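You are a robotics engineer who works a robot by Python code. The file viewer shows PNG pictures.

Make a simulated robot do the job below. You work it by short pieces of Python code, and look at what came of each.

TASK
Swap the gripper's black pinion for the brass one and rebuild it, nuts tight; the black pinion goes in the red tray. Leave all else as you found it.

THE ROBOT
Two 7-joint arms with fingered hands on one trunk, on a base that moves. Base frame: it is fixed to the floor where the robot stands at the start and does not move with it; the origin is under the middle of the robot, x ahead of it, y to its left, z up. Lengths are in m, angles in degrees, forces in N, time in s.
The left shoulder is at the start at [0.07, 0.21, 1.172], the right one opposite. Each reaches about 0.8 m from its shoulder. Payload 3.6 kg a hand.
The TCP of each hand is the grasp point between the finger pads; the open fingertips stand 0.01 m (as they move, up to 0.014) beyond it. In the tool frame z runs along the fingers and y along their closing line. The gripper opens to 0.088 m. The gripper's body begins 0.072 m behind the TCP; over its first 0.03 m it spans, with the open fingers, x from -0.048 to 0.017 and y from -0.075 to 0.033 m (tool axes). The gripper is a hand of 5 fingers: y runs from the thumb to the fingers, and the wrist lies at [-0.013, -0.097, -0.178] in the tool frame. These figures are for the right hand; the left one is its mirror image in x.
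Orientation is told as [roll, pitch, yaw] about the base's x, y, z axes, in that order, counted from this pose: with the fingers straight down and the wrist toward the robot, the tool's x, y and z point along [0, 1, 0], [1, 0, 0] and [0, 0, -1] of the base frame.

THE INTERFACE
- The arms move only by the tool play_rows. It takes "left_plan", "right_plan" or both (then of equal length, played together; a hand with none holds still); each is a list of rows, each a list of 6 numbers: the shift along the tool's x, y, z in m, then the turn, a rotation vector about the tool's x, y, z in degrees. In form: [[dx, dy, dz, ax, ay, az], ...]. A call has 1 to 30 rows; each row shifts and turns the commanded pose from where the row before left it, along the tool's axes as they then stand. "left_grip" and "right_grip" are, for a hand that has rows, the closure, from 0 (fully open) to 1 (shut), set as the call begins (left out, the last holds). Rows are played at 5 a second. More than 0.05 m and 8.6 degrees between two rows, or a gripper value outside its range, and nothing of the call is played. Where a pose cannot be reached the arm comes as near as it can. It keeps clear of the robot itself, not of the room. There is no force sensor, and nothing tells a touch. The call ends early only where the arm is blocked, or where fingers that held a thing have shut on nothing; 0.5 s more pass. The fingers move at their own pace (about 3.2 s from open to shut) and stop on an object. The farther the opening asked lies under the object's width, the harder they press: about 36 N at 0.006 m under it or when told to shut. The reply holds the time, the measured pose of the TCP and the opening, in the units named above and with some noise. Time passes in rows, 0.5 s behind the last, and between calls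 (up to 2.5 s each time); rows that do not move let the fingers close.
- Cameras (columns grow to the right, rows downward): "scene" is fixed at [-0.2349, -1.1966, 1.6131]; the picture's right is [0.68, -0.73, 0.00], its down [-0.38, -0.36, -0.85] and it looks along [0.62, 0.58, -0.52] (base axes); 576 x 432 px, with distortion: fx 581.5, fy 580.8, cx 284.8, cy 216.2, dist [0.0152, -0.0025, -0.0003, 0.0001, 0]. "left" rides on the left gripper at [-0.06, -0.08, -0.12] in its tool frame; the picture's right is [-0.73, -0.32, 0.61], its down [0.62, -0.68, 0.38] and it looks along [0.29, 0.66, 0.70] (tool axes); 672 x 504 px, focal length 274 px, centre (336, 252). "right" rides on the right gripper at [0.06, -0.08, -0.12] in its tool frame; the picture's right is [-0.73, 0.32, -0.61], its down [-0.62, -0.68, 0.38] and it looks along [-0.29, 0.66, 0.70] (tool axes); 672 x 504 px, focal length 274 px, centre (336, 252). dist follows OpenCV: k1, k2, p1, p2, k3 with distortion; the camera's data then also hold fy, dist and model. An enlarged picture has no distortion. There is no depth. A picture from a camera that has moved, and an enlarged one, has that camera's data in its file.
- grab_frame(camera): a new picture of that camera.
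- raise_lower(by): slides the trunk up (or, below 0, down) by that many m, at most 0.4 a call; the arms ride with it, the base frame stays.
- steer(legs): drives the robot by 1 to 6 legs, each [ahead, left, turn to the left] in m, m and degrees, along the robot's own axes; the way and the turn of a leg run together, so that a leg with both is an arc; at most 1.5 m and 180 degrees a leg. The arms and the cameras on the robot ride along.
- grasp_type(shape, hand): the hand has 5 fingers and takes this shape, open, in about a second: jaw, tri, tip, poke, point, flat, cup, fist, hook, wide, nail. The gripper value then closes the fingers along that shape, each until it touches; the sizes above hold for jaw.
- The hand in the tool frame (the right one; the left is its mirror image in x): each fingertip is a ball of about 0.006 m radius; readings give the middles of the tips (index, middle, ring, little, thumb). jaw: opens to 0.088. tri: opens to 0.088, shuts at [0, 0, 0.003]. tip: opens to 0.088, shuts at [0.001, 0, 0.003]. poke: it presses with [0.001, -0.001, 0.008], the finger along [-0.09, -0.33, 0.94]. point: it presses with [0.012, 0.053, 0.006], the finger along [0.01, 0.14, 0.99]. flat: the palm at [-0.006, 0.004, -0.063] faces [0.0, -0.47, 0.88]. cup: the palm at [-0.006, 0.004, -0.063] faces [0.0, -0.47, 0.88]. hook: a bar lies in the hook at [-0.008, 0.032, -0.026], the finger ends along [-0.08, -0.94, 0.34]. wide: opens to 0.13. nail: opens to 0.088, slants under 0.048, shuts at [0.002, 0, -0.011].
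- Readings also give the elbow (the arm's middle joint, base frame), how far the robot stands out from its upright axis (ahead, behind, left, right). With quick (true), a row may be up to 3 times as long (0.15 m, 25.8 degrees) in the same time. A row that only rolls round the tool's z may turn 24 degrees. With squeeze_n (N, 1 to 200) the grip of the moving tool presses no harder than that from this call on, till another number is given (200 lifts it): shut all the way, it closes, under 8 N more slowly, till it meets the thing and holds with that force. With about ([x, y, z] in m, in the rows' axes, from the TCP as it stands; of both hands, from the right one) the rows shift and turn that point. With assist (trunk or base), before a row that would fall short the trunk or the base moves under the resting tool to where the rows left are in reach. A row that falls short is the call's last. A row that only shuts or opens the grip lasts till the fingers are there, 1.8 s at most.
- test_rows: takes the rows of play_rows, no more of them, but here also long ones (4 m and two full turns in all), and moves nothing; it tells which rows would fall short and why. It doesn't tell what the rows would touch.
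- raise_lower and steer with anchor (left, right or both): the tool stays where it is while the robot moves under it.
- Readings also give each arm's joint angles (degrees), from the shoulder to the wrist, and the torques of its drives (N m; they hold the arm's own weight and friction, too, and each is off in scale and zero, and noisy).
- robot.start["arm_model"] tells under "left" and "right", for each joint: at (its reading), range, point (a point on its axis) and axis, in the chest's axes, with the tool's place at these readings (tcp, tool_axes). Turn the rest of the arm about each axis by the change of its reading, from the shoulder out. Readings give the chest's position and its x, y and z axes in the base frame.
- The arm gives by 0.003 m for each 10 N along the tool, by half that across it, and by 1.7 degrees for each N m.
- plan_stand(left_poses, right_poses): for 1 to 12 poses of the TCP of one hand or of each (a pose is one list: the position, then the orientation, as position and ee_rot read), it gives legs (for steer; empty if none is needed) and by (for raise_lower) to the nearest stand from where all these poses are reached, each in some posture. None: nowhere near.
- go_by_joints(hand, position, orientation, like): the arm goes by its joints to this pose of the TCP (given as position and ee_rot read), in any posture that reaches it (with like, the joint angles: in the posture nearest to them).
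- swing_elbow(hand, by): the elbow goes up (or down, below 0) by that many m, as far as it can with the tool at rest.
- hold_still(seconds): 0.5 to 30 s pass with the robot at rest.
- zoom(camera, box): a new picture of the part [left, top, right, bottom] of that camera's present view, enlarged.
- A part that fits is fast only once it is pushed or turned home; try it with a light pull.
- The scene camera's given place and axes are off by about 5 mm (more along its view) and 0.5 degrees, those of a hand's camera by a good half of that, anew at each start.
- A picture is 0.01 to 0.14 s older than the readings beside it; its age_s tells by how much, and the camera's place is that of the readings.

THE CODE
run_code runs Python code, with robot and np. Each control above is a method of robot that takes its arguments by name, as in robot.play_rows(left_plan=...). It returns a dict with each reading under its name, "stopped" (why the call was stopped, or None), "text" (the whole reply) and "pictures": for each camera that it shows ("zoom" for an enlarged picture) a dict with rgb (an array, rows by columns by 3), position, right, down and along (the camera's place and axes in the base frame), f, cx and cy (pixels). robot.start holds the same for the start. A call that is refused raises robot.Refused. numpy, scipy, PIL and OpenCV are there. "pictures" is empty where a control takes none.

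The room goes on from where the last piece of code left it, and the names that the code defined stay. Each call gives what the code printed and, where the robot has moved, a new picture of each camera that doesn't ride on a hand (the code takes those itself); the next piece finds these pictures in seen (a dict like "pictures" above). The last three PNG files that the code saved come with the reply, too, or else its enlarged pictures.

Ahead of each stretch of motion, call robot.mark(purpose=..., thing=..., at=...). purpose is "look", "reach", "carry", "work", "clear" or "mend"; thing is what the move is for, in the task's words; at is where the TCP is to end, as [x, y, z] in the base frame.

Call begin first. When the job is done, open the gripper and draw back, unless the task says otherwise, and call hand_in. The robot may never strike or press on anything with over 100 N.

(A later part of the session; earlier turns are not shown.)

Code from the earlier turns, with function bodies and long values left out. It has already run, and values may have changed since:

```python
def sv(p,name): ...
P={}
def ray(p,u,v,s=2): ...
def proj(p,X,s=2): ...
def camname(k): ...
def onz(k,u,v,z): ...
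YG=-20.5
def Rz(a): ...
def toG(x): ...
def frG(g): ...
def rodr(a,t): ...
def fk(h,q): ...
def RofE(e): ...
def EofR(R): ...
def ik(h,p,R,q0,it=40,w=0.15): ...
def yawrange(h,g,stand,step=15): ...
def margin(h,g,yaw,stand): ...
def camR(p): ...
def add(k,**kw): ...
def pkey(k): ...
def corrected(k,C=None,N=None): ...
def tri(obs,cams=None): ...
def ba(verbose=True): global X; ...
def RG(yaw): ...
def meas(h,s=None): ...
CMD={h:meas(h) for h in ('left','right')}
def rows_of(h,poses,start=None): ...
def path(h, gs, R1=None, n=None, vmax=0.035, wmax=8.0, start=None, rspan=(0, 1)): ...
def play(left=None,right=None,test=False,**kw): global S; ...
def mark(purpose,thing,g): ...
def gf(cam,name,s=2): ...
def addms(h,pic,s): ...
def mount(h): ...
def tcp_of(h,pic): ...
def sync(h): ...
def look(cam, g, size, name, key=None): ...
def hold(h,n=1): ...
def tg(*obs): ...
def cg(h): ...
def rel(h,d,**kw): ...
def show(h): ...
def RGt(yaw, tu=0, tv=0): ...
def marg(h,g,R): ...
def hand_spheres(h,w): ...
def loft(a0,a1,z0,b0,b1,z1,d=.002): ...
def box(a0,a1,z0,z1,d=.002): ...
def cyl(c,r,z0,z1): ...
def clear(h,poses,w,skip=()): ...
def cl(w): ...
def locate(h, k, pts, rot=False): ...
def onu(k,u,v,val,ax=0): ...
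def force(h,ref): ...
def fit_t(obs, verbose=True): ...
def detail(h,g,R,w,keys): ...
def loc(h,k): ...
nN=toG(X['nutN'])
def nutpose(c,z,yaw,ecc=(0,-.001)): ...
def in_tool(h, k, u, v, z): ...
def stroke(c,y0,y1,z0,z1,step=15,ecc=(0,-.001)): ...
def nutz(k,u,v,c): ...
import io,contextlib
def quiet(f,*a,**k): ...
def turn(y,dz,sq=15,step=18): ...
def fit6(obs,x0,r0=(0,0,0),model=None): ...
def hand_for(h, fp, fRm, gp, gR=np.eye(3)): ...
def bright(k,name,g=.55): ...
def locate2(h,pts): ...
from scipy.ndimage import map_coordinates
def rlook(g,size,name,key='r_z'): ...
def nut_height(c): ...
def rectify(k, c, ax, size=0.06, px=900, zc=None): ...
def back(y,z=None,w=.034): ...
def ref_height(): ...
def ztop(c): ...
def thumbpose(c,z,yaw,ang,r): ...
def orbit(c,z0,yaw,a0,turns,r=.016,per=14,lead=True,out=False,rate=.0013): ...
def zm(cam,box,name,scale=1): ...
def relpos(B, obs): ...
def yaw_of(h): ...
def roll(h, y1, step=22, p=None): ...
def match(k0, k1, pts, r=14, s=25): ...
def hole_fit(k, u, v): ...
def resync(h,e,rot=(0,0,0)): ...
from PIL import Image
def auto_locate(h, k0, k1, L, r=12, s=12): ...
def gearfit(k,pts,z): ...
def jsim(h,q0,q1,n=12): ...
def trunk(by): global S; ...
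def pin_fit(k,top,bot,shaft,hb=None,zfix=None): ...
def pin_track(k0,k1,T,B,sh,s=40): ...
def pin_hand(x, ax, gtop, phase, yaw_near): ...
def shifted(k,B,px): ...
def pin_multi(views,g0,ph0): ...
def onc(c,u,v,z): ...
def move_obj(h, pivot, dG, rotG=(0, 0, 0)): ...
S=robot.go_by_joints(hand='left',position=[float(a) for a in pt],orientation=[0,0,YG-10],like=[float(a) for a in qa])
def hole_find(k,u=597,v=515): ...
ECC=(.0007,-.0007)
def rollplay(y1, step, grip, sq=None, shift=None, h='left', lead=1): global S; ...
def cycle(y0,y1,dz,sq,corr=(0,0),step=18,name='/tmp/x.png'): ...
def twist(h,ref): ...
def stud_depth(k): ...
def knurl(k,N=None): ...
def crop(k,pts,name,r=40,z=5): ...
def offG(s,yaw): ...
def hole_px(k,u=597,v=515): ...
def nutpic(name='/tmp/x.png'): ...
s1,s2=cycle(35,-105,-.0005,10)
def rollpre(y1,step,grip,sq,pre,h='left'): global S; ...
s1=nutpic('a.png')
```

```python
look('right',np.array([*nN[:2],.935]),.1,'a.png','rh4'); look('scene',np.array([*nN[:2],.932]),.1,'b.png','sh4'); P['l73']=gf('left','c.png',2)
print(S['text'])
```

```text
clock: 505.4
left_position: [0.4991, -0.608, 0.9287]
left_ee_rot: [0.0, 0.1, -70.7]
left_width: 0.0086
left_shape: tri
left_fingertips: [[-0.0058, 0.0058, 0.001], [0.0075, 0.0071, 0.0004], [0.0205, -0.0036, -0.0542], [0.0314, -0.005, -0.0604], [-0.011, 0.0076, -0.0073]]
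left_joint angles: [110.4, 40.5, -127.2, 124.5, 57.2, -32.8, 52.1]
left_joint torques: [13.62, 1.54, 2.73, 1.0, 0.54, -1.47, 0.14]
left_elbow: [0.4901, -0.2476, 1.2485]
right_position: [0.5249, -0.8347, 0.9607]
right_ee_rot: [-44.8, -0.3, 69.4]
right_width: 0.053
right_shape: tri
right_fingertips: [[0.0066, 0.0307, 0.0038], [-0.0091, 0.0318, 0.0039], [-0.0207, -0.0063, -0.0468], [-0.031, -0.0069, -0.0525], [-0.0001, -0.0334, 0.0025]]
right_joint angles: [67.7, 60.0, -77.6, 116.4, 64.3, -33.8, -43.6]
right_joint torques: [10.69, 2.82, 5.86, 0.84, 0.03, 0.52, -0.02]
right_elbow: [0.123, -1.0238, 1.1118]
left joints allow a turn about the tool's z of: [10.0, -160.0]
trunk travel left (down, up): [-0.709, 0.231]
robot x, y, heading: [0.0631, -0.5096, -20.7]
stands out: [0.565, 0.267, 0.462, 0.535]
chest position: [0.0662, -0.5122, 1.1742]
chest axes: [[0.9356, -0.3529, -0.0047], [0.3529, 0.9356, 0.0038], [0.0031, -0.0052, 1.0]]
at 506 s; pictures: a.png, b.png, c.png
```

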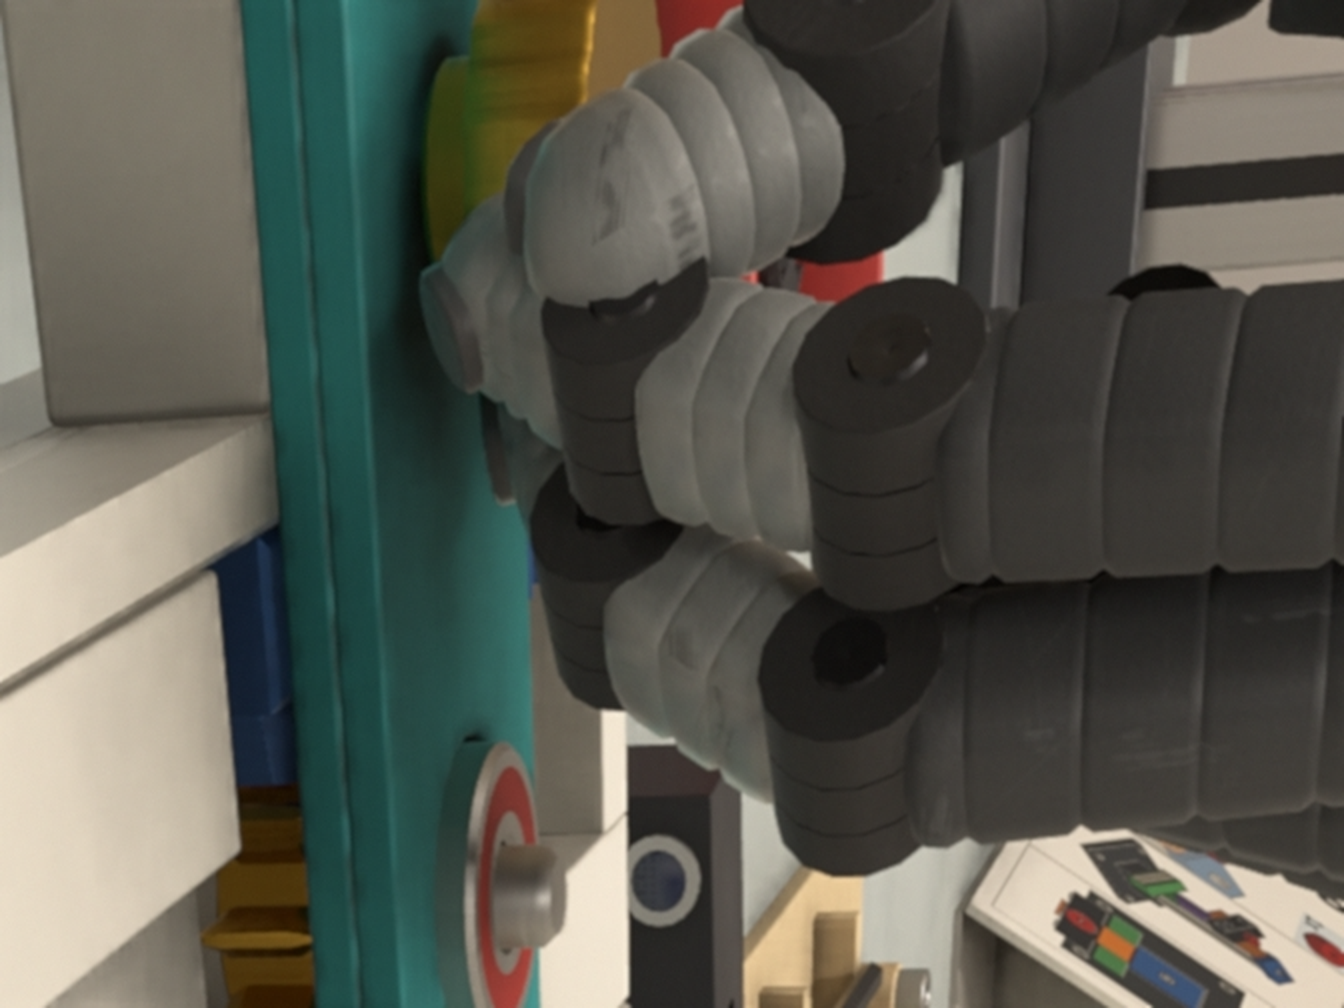

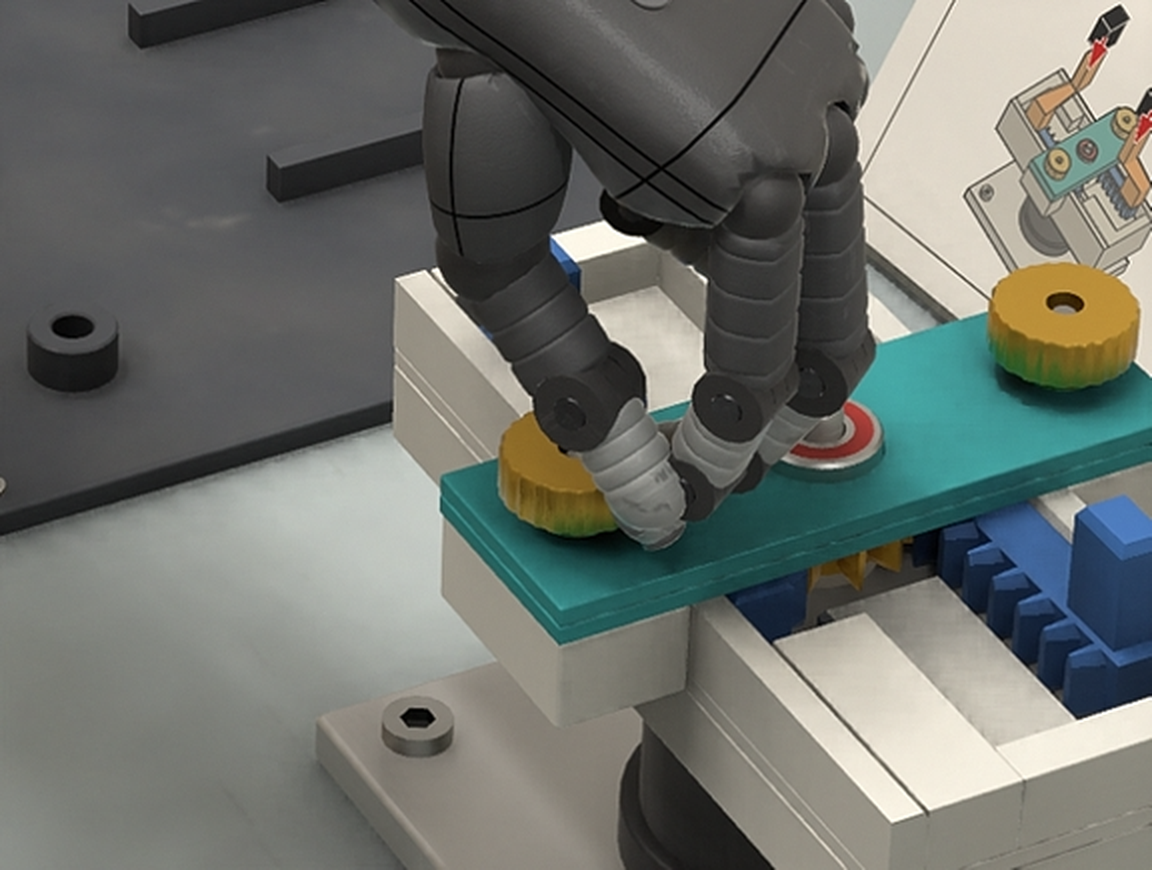

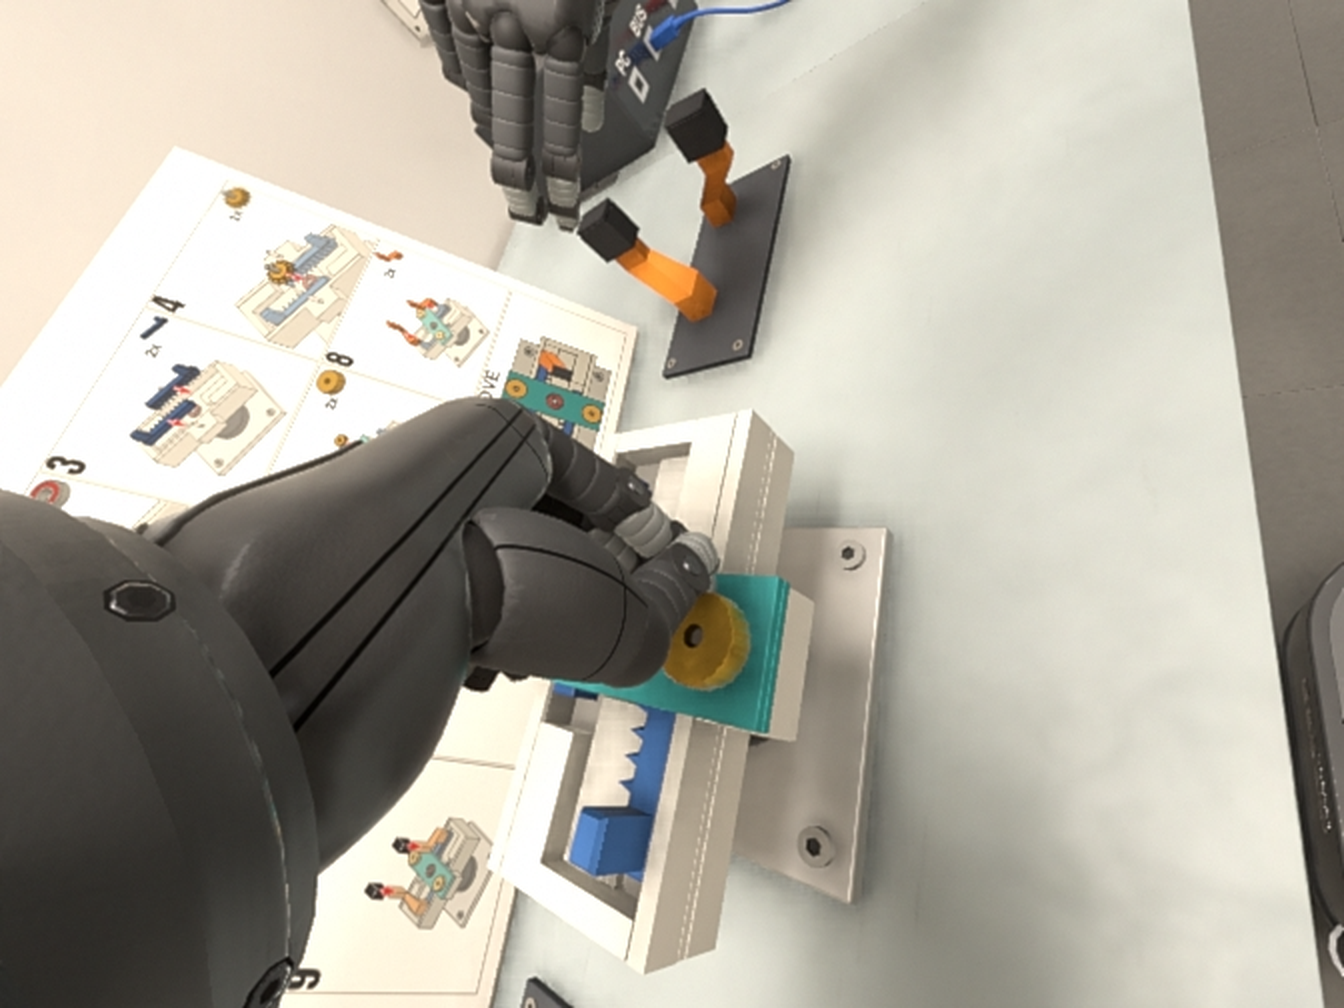

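```python
c=cg('left'); tq_slid=np.array(S['left_joint torques'])
mark('mend','near thumb nut',c+[0,0,.014])
R=CMD['left'][1]
pl=[(frG(c+[0,0,z]),R) for z in (.001,.004,.008,.012,.014)]
play(left=pl+[pl[-1]]*2,left_grip=cl(.038))
P['l74']=gf('left','a.png',2); print(S['left_fingertips'],S['chest position'],S['chest axes'],S['robot x, y, heading'])
look('scene',np.array([*nN[:2],.932]),.1,'b.png','sh4'); force('left',tq_slid)
```

```text
left cmd [-48.1  -3.6 943.4] [  0.   0. -50.] err tcp [ 0.8 -0.3  0.8] cam [-0.2 -0.2  0.5] rot [-0.   0.1 -0. ] w 0.0382 
   q [113, 41, -127, 126, 61, -33, 50] tq [15.85, -0.51, 7.52, -1.25, -0.34, 0.39, 0.25] t 507.5 None [10.0, -160.0]
[[-0.0074, 0.0249, 0.0041], [0.0074, 0.0259, 0.0028], [0.0215, -0.006, -0.0468], [0.0304, -0.0067, -0.0521], [-0.0001, -0.0266, 0.0015]] [0.0661, -0.5072, 1.1735] [[0.9358, -0.3524, -0.0027], [0.3524, 0.9358, 0.0005], [0.0023, -0.0014, 1.0]] [0.0629, -0.5093, -20.6]
hand pushes with [  8.4 -12.    1.4] N
at 507 s; pictures: scene, a.png, b.png
```

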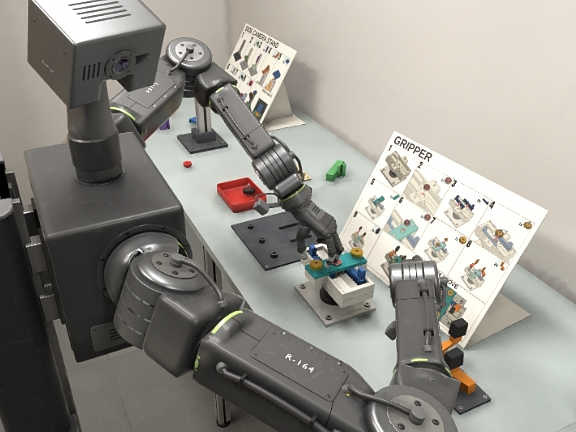

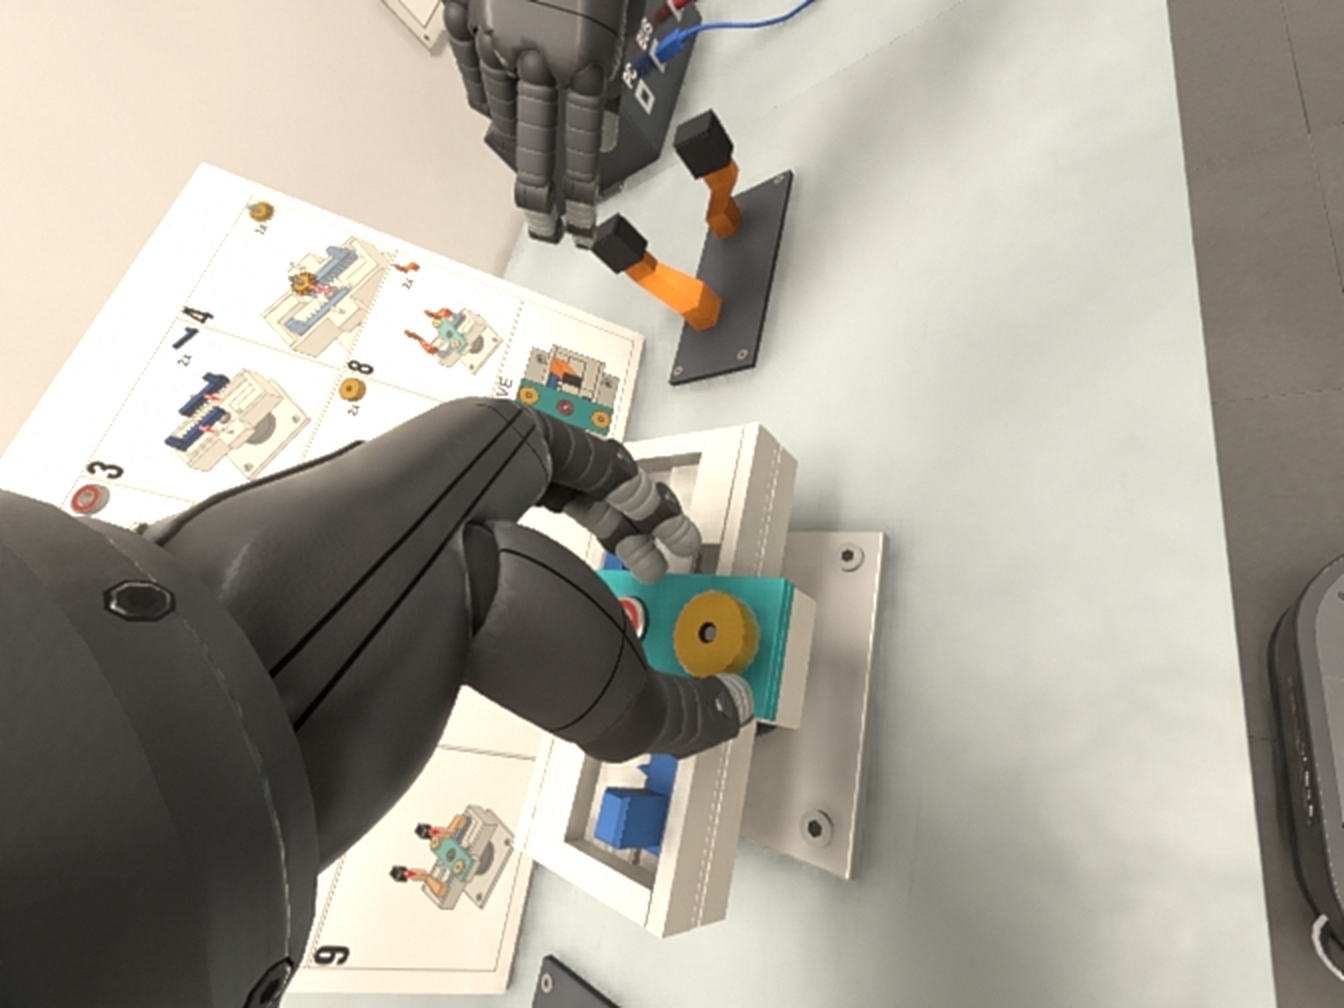

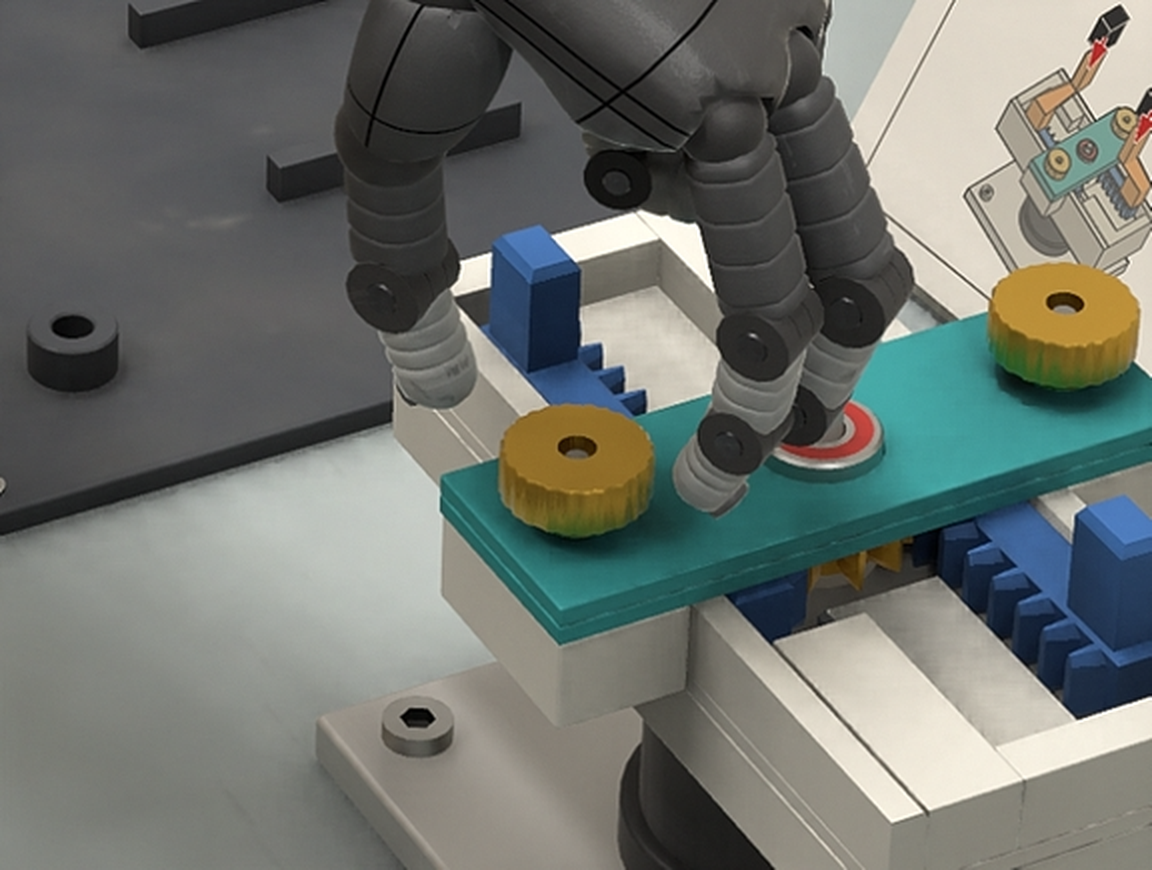

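```python
P['lw0']=zm('left',[298,274,410,358],'a.png',2)
ks=['lt0','lt1','lt2','lt3','lt4','lu0','lu1','lu2','lu3','lu4','ln0','l_b']
W=Image.new('RGB',(448*4,336*3))
for i,k in enumerate(ks):
    W.paste(Image.fromarray(P[k]['rgb']).resize((448,336),Image.LANCZOS),(448*(i%4),336*(i//4)))
    if i<10: hole_px(k)
W.save('b.png')
Image.fromarray(P['ln0']['rgb']).resize((1344,1008),Image.LANCZOS).save('c.png')
```

```text
hole (573, 505) 0.92 [1.31 0.6 ]
hole (611, 491) 0.85 [-0.81 -0.07]
hole (591, 501) 0.9 [0.35 0.17]
hole (613, 503) 0.92 [-0.67 -0.66]
hole (625, 485) 0.91 [-1.6  -0.28]
hole (623, 489) 0.9 [-1.42 -0.39]
hole (611, 491) 0.88 [-0.81 -0.07]
hole (613, 495) 0.86 [-0.83 -0.31]
hole (629, 499) 0.79 [-1.51 -1.02]
hole (603, 523) 0.95 [ 0.21 -1.19]
at 507 s; pictures: a.png, b.png, c.png
```

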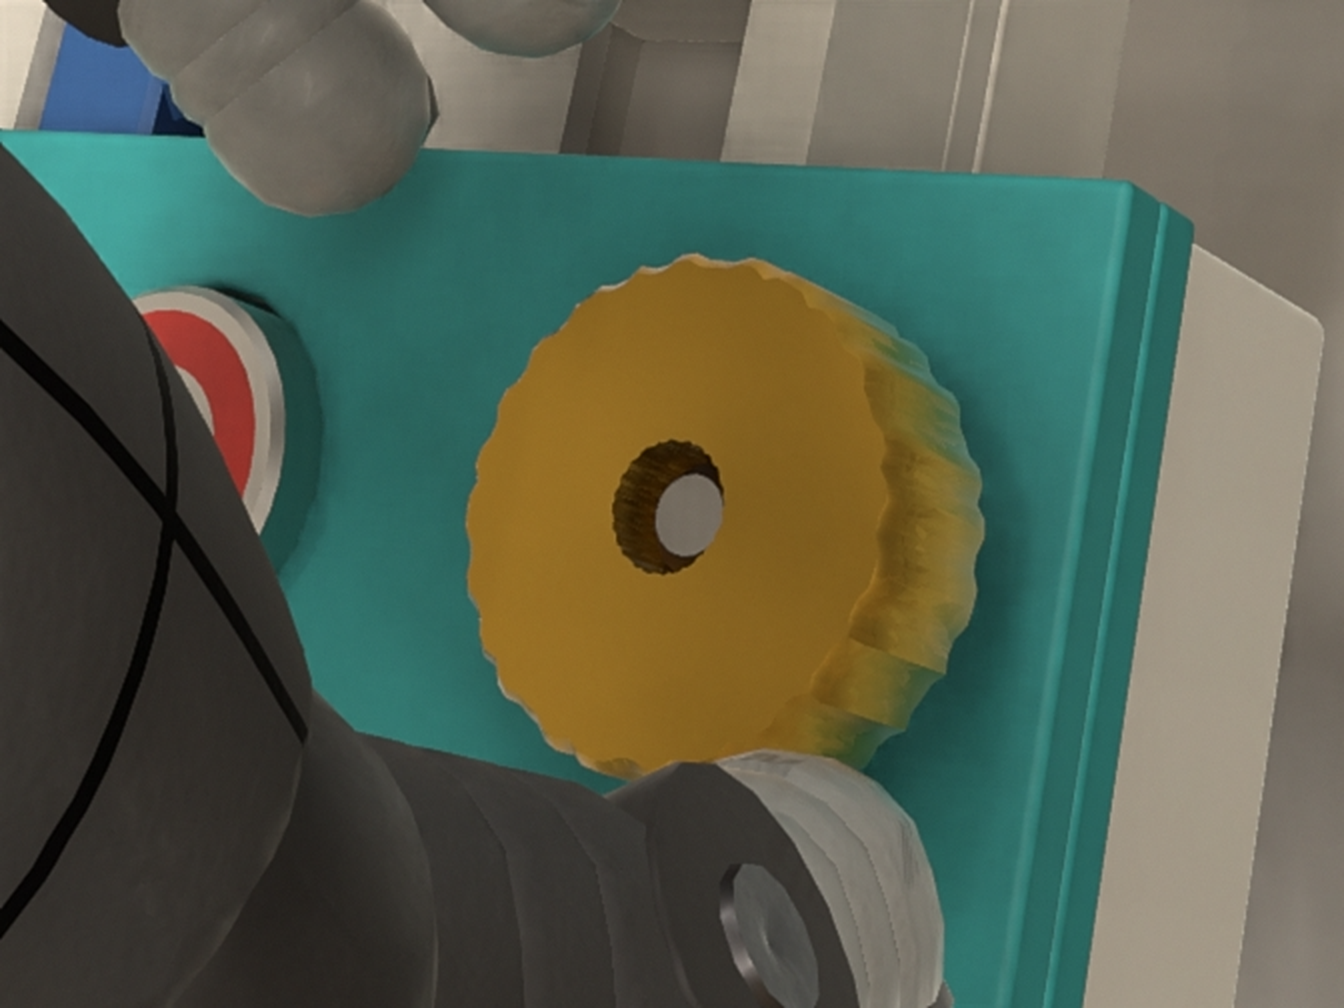

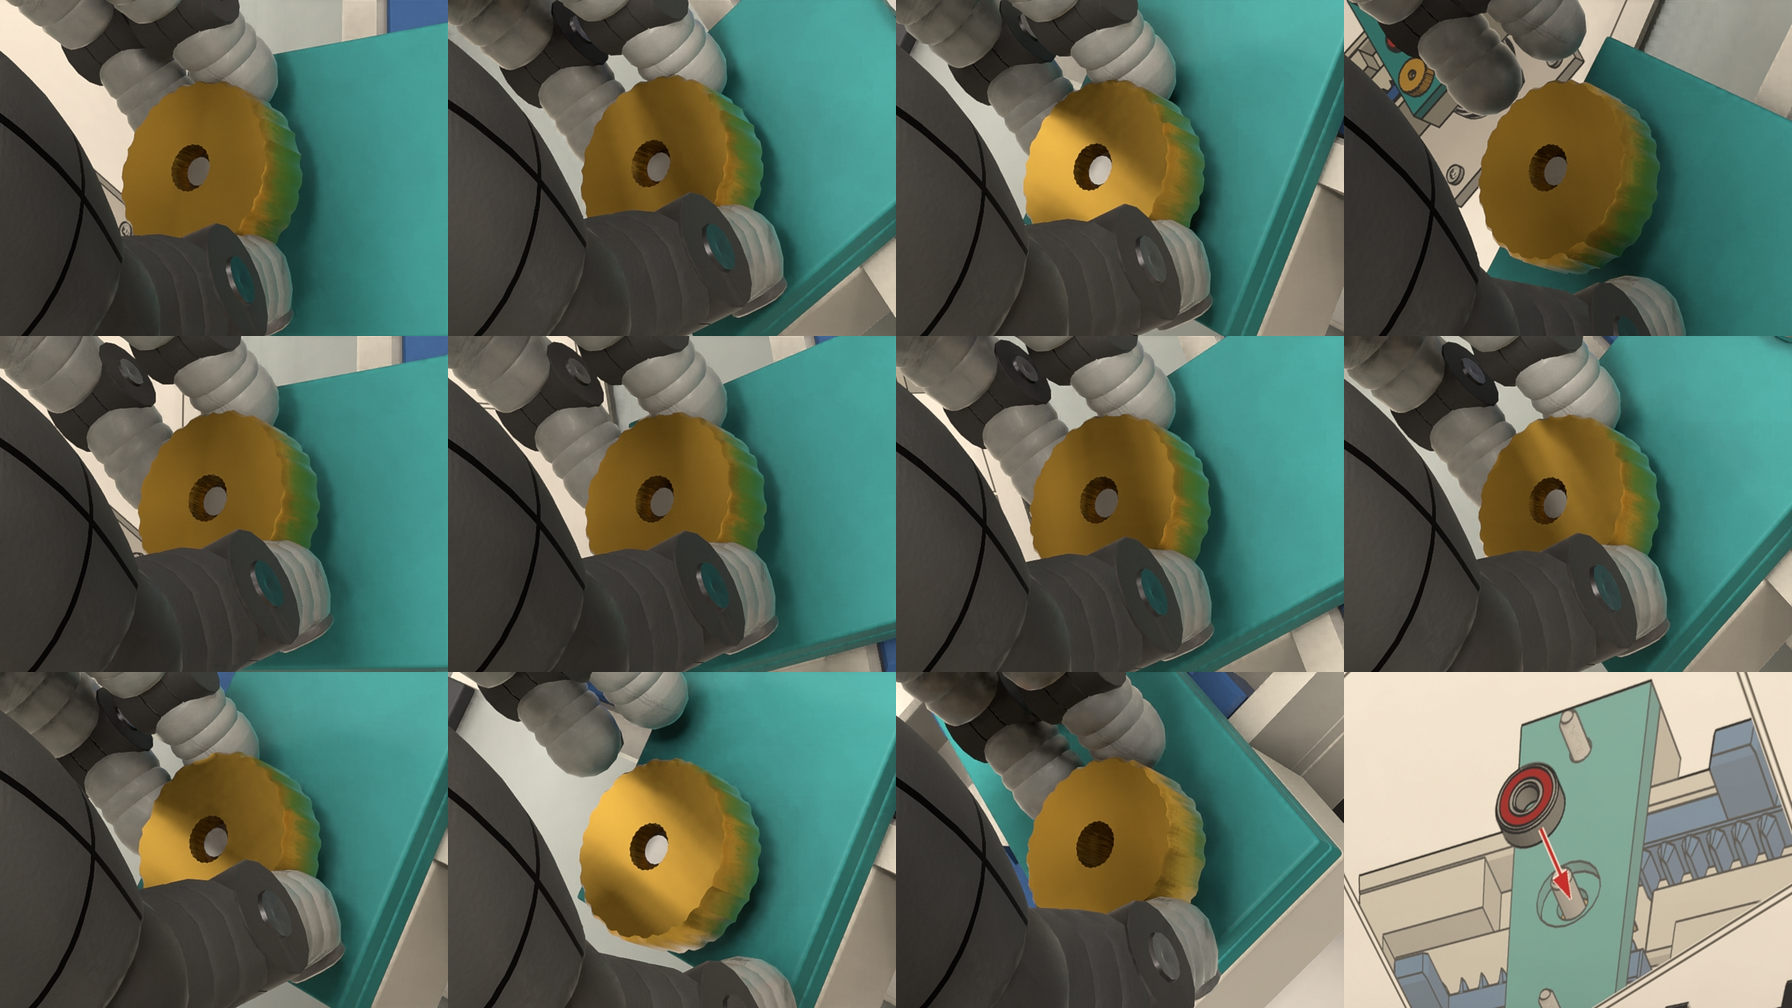

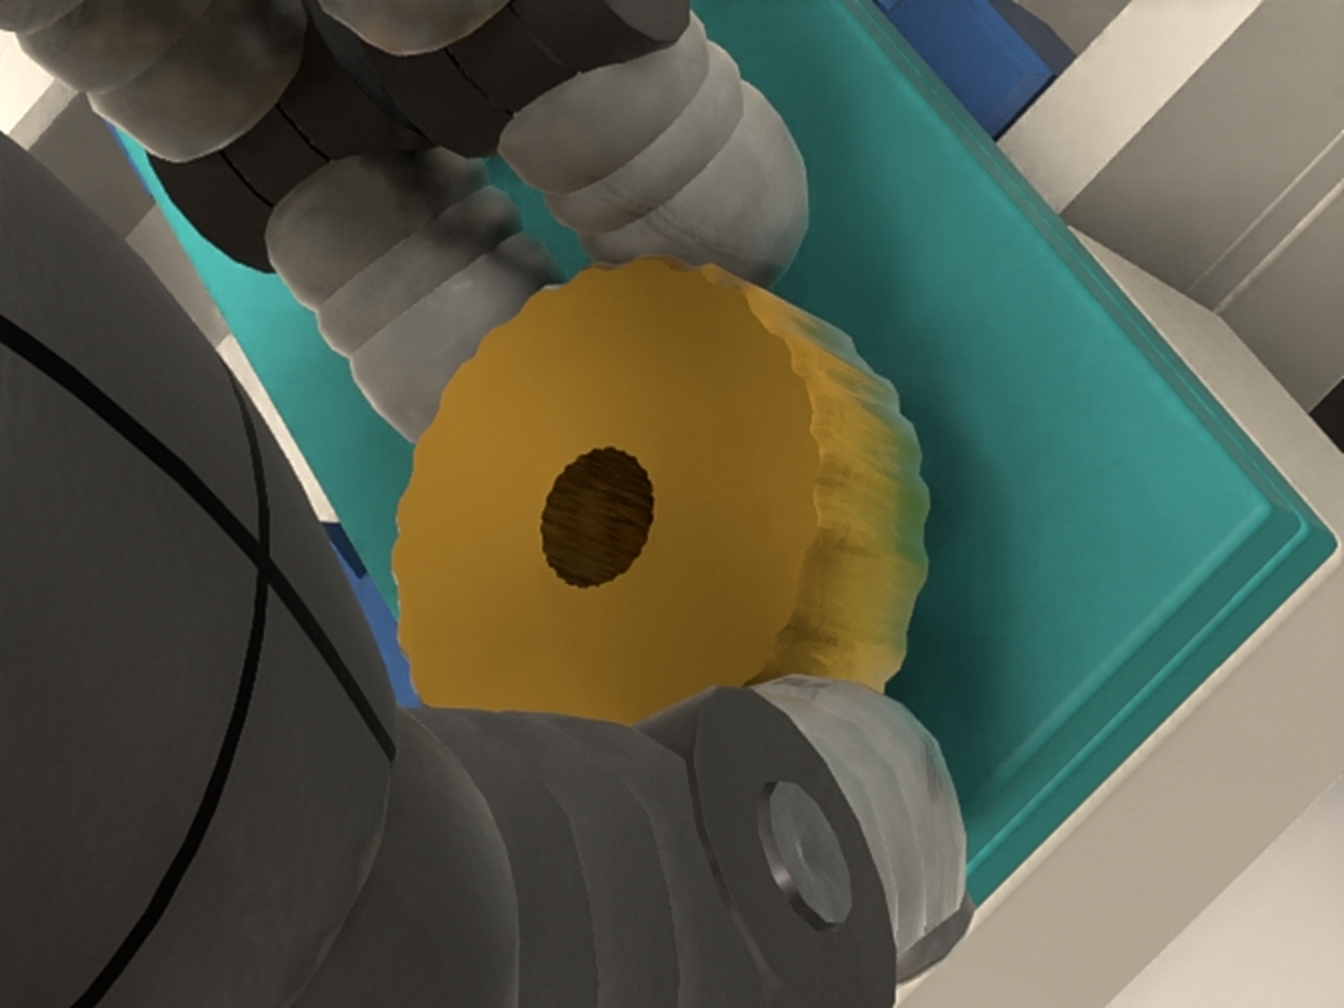

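```python
def nut_c(k,uv,ztop):
    p,R=tcp_of('left',P[k]); o,d=ray(corrected(k,N={}),*uv); o=R.T@(o-p); d=R.T@d; return o+d*(ztop-o[2])/d[2]
def unroll(k,c0,yaw,r=.0125,zs=np.arange(-.001,.010,.0001)):
    p,R=tcp_of('left',P[k]); c=corrected(k,N={}); A_=np.radians(np.arange(0,360,.25)); Rg=Rz(YG).T@RG(yaw)
    d=np.c_[np.cos(A_),np.sin(A_),0*A_]@Rg; out=[]
    for z in zs:
        uv=proj(c,(c0+d*r+[0,0,z])@R.T+p,1); out.append(np.stack([map_coordinates(P[k]['rgb'][...,j].astype(float),[uv[:,1]-.5,uv[:,0]-.5],order=1) for j in range(3)],-1))
    return np.array(out).astype(np.uint8)
L=[('lv0',(609.3,512.8),-.0015,35),('lv1',(672.7,634.8),-.0017,-50),('lw0',(668.5,506),.0128,-50)]
ims=[unroll(k,nut_c(k,uv,z),y) for k,uv,z,y in L]+[np.clip(unroll(k,nut_c(k,uv,z),y,.00327,np.arange(-.0005,.005,.00005)).astype(float)*2.5,0,255).astype(np.uint8) for k,uv,z,y in L]
Image.fromarray(np.vstack(ims)).save('a.png')
# stud depth in the present picture from the two centres
c0=nut_c('lw0',(668.5,506.5),.0128); p,R=tcp_of('left',P['lw0'])
for d in (.0018,.0019,.002,.0021,.0022,.0023): print(d,proj(corrected('lw0',N={}),R@(c0+[0,0,d])+p))
```

```text
0.0018 [688.8294 514.3783]
0.0019 [689.9497 514.8124]
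0.002 [691.069  515.2461]
0.0021 [692.1873 515.6795]
0.0022 [693.3047 516.1125]
0.0023 [694.4211 516.5452]
at 507 s; pictures: a.png
```

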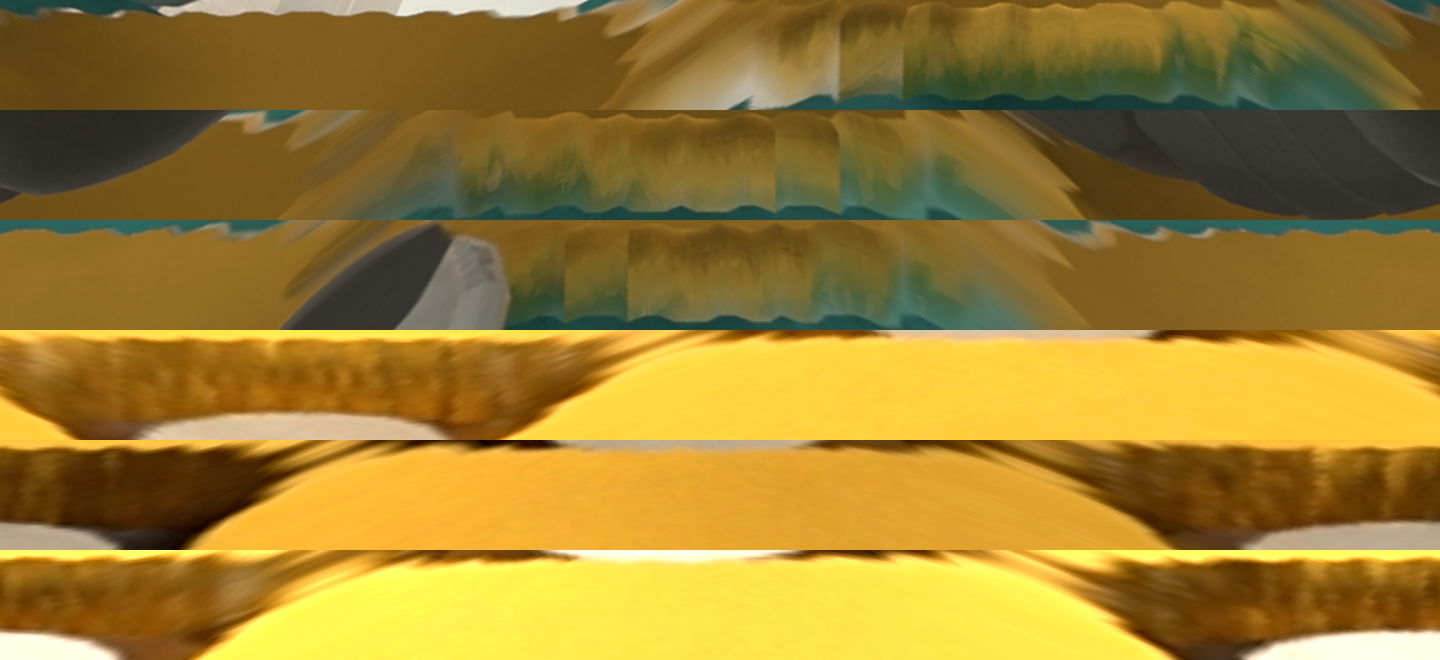

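```python
print(np.round(c0*1000,2))
e=auto_locate('left','l73','l74',[('b_nl',816,847),('b_nr',849,553),('h_nr',751,409)])
c=cg('left'); print(c+e, toG(nutpose(nN,.9293,-50,(.0002,-.0006))[0]))
```

```text
[ 1.26 -1.83 12.8 ]
[('b_nl', 817.5, 829.0), ('b_nr', 848.5, 555.5), ('h_nr', 758.0, 422.5)]
seen err [ 0.7 -0.2  1. ] res [0.78 0.21 0.77]
[-0.0475 -0.0038  0.9444] [-0.0474 -0.0022  0.9293]
at 507 s; pictures: none, as the robot has not moved
```

```python
resync('left',[.0006,-.0002,.0008])
pN,RN=nutpose(nN,.9293,-50,(.0002,-.0006))
mark('mend','near thumb nut',toG(pN))
play(left=path('left',[toG(pN)],RN,n=3),left_grip=cl(.034))
s1=nutpic('a.png'); hole_find('ln'); P['lw1']=P['ln']; print(stud_depth('ln'),knurl('ln',24))
```

```text
left cmd [-47.4  -2.2 929.3] [  0.   0. -50.] err tcp [-0.2  1.6 -0.9] cam [-0.1  1.3  0.3] rot [-0.1  0.1 -0. ] w 0.0335 
   q [110, 41, -127, 125, 58, -33, 51] tq [14.31, -1.37, 7.69, -1.01, -0.32, 0.39, 0.26] t 508.6 None [10.0, -160.0]
hole (615, 493) 0.92 [-0.96 -0.29]
ln centre [-0.82 -0.19] axis lean [0.3 0.3] r 3.29 px [612.9 493.3]
1.97 1.4613129853543025
at 509 s; pictures: scene, a.png
```

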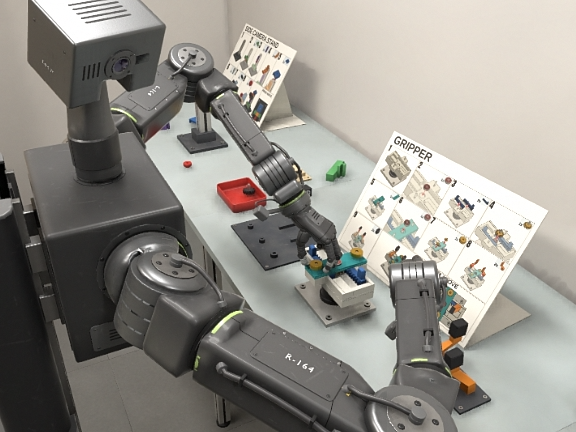

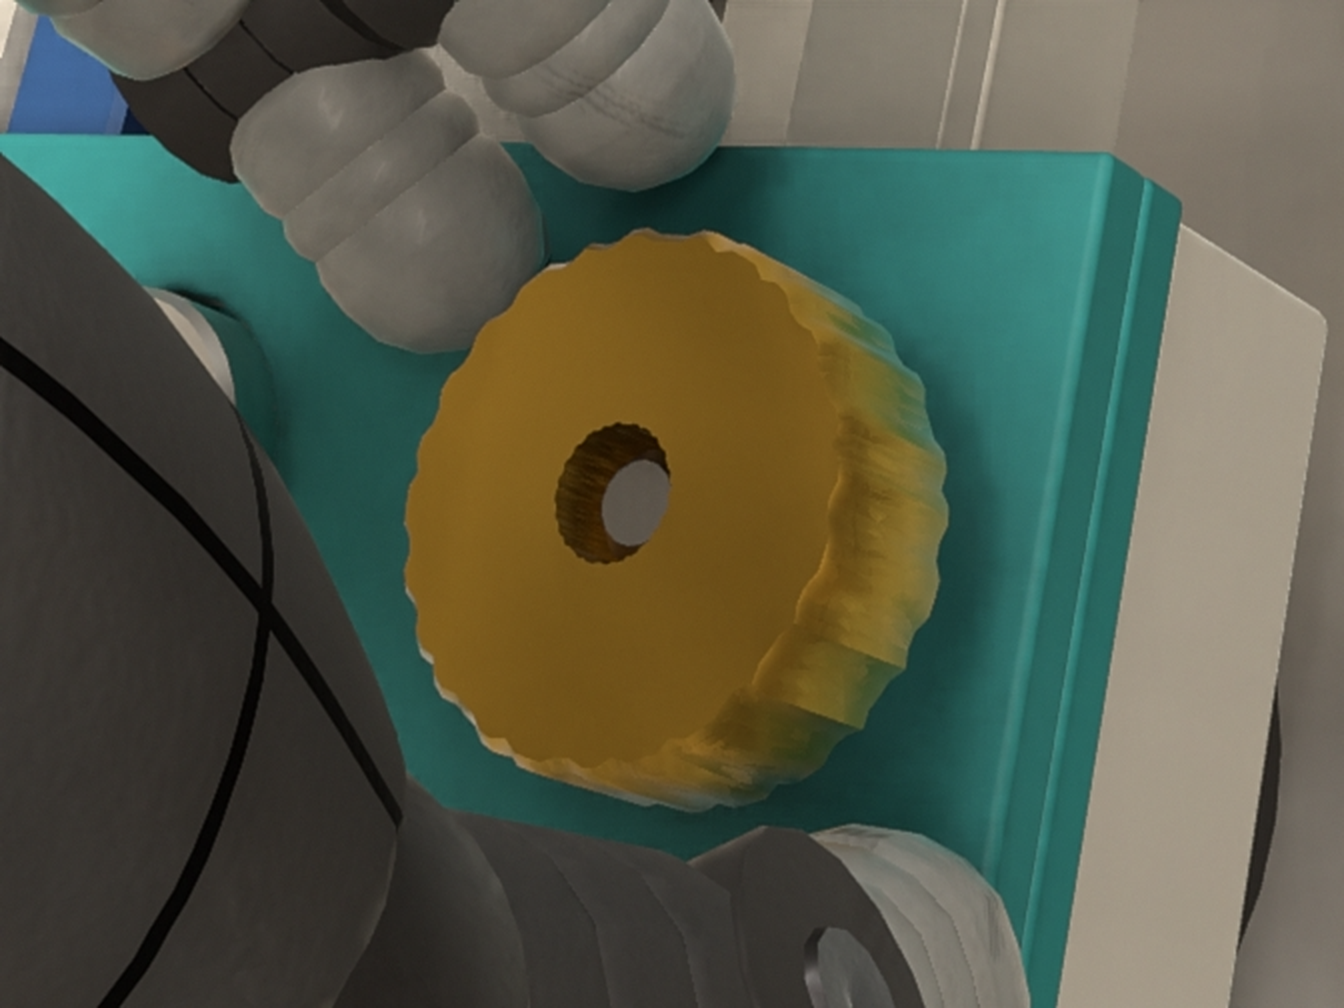

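```python
mark('work','near thumb nut',cg('left'))
tq0=np.array(S['left_joint torques'])
rollplay(-80,8.4,1.0,12)
s1=nutpic('a.png'); hole_find('ln'); P['lw2']=P['ln']; print(stud_depth('ln'),knurl('ln',24)); show('left'); print(S['left_fingertips'])
def strip(L,name):
    ims=[]
    for k,y in L:
        with contextlib.redirect_stdout(io.StringIO()): c0=hole_px(k)
        ims.append(unroll(k,c0,y))
    Image.fromarray(np.vstack(ims)).save(name)
strip([('lw1',-50),('lw2',-80)],'b.png')
```

```text
hole (615, 485) 0.9 [-1.12  0.06]
ln centre [-0.95  0.23] axis lean [-0.7 -1.9] r 3.32 px [612.5 484.9]
2.02 -6.907164668865863
left cmd [-47.9  -2.  929.3] [  0.   0. -80.] err tcp [ 0.6  1.4 -1.4] cam [ 0.8  0.1 -0.8] rot [-0.1  0.3 -0.1] w 0.0184 
   q [104, 43, -120, 114, 106, -32, -22] tq [14.97, -0.66, 8.12, -0.06, 0.23, 0.38, 0.27] t 511.3 None [110.0, 0.0]
[[-0.0078, 0.015, 0.0034], [0.0073, 0.0144, 0.0022], [0.0209, -0.0039, -0.0547], [0.031, -0.0041, -0.0588], [-0.0004, -0.0175, 0.0018]]
at 511 s; pictures: scene, a.png, b.png
```

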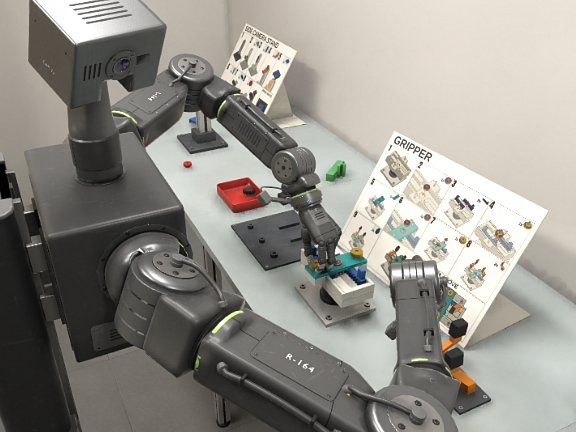

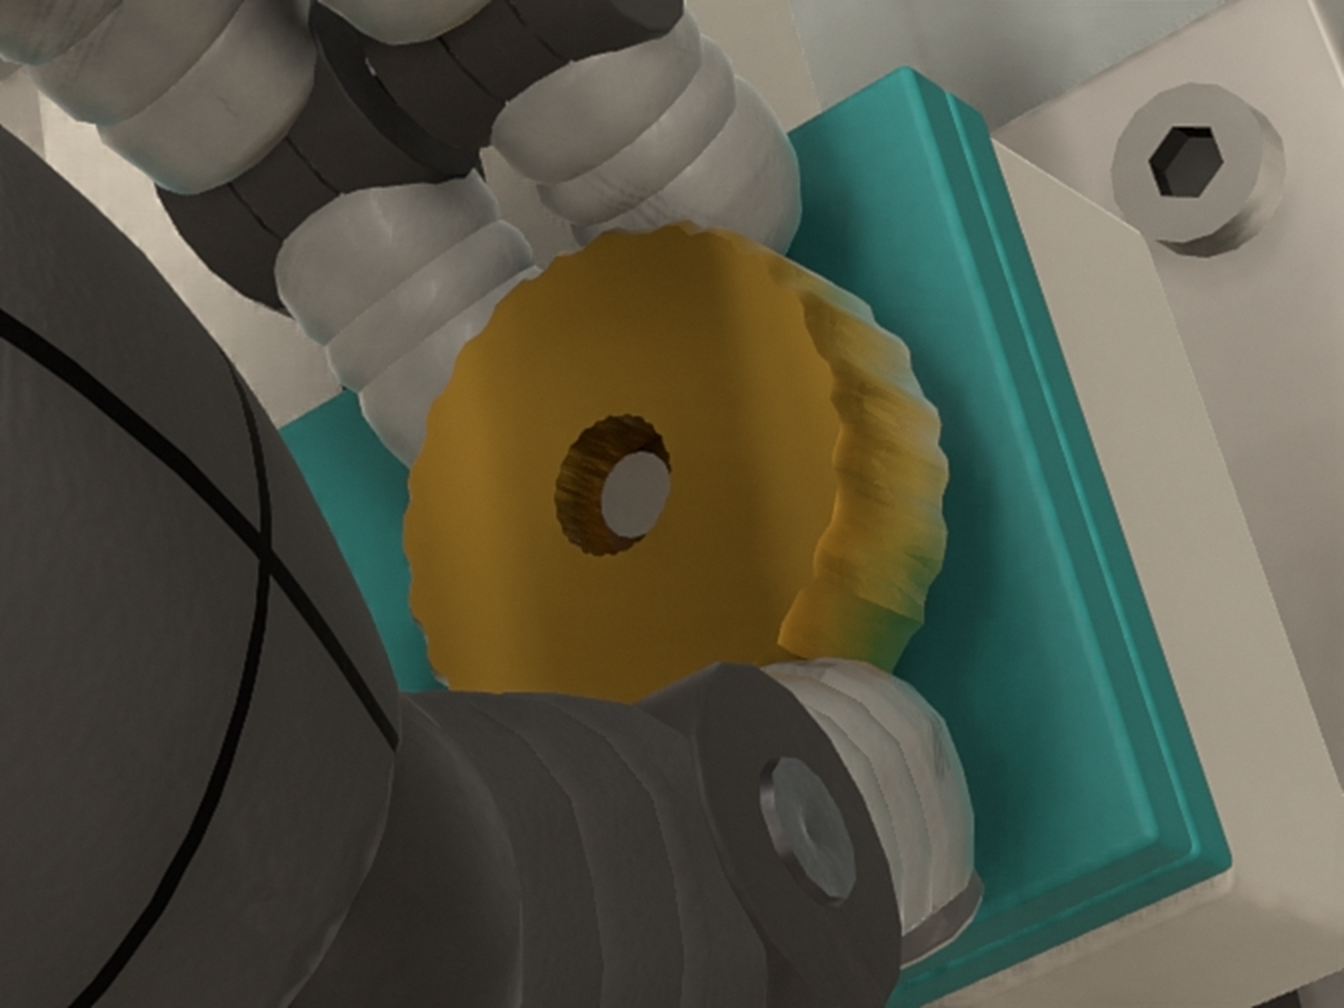

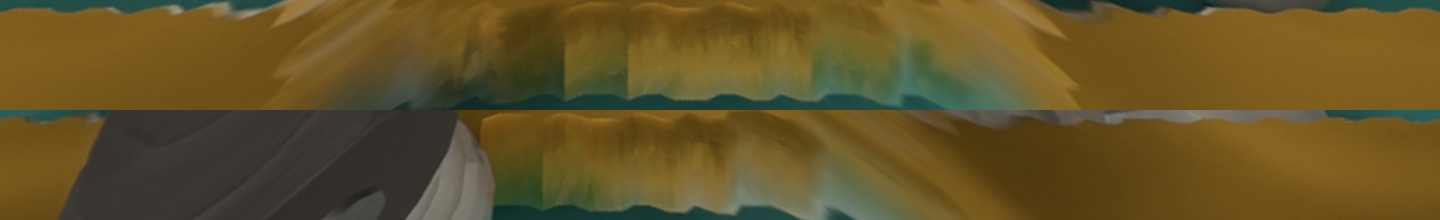

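```python
tq1=np.array(S['left_joint torques'])
rollplay(-105,8.4,1.0,18,lead=0)
s1=nutpic('a.png'); hole_find('ln'); P['lw3']=P['ln']; print(stud_depth('ln'),knurl('ln',24)); show('left'); print(S['left_fingertips'])
strip([('lw1',-50),('lw2',-80),('lw3',-105)],'b.png')
```

```text
hole (607, 493) 0.81 [-0.57 -0.  ]
ln centre [-0.56  0.07] axis lean [0.2 0.5] r 3.29 px [607.5 493.1]
1.88 5.106340050340388
left cmd [-48.2  -1.7 929.3] [   0.    0. -105.] err tcp [ 0.3  1.1 -1.3] cam [ 0.9 -0.1 -1.3] rot [-0.   0.1 -0.2] w 0.0151 
   q [94, 41, -108, 104, 122, -50, -58] tq [15.63, -1.09, 8.88, 0.81, 0.61, -0.1, 0.24] t 512.7 None [90.0, -30.0]
[[-0.0078, 0.0141, 0.0036], [0.008, 0.0129, 0.004], [0.0209, -0.0039, -0.0547], [0.031, -0.0041, -0.0588], [-0.0011, -0.0161, 0.002]]
at 513 s; pictures: scene, a.png, b.png
```

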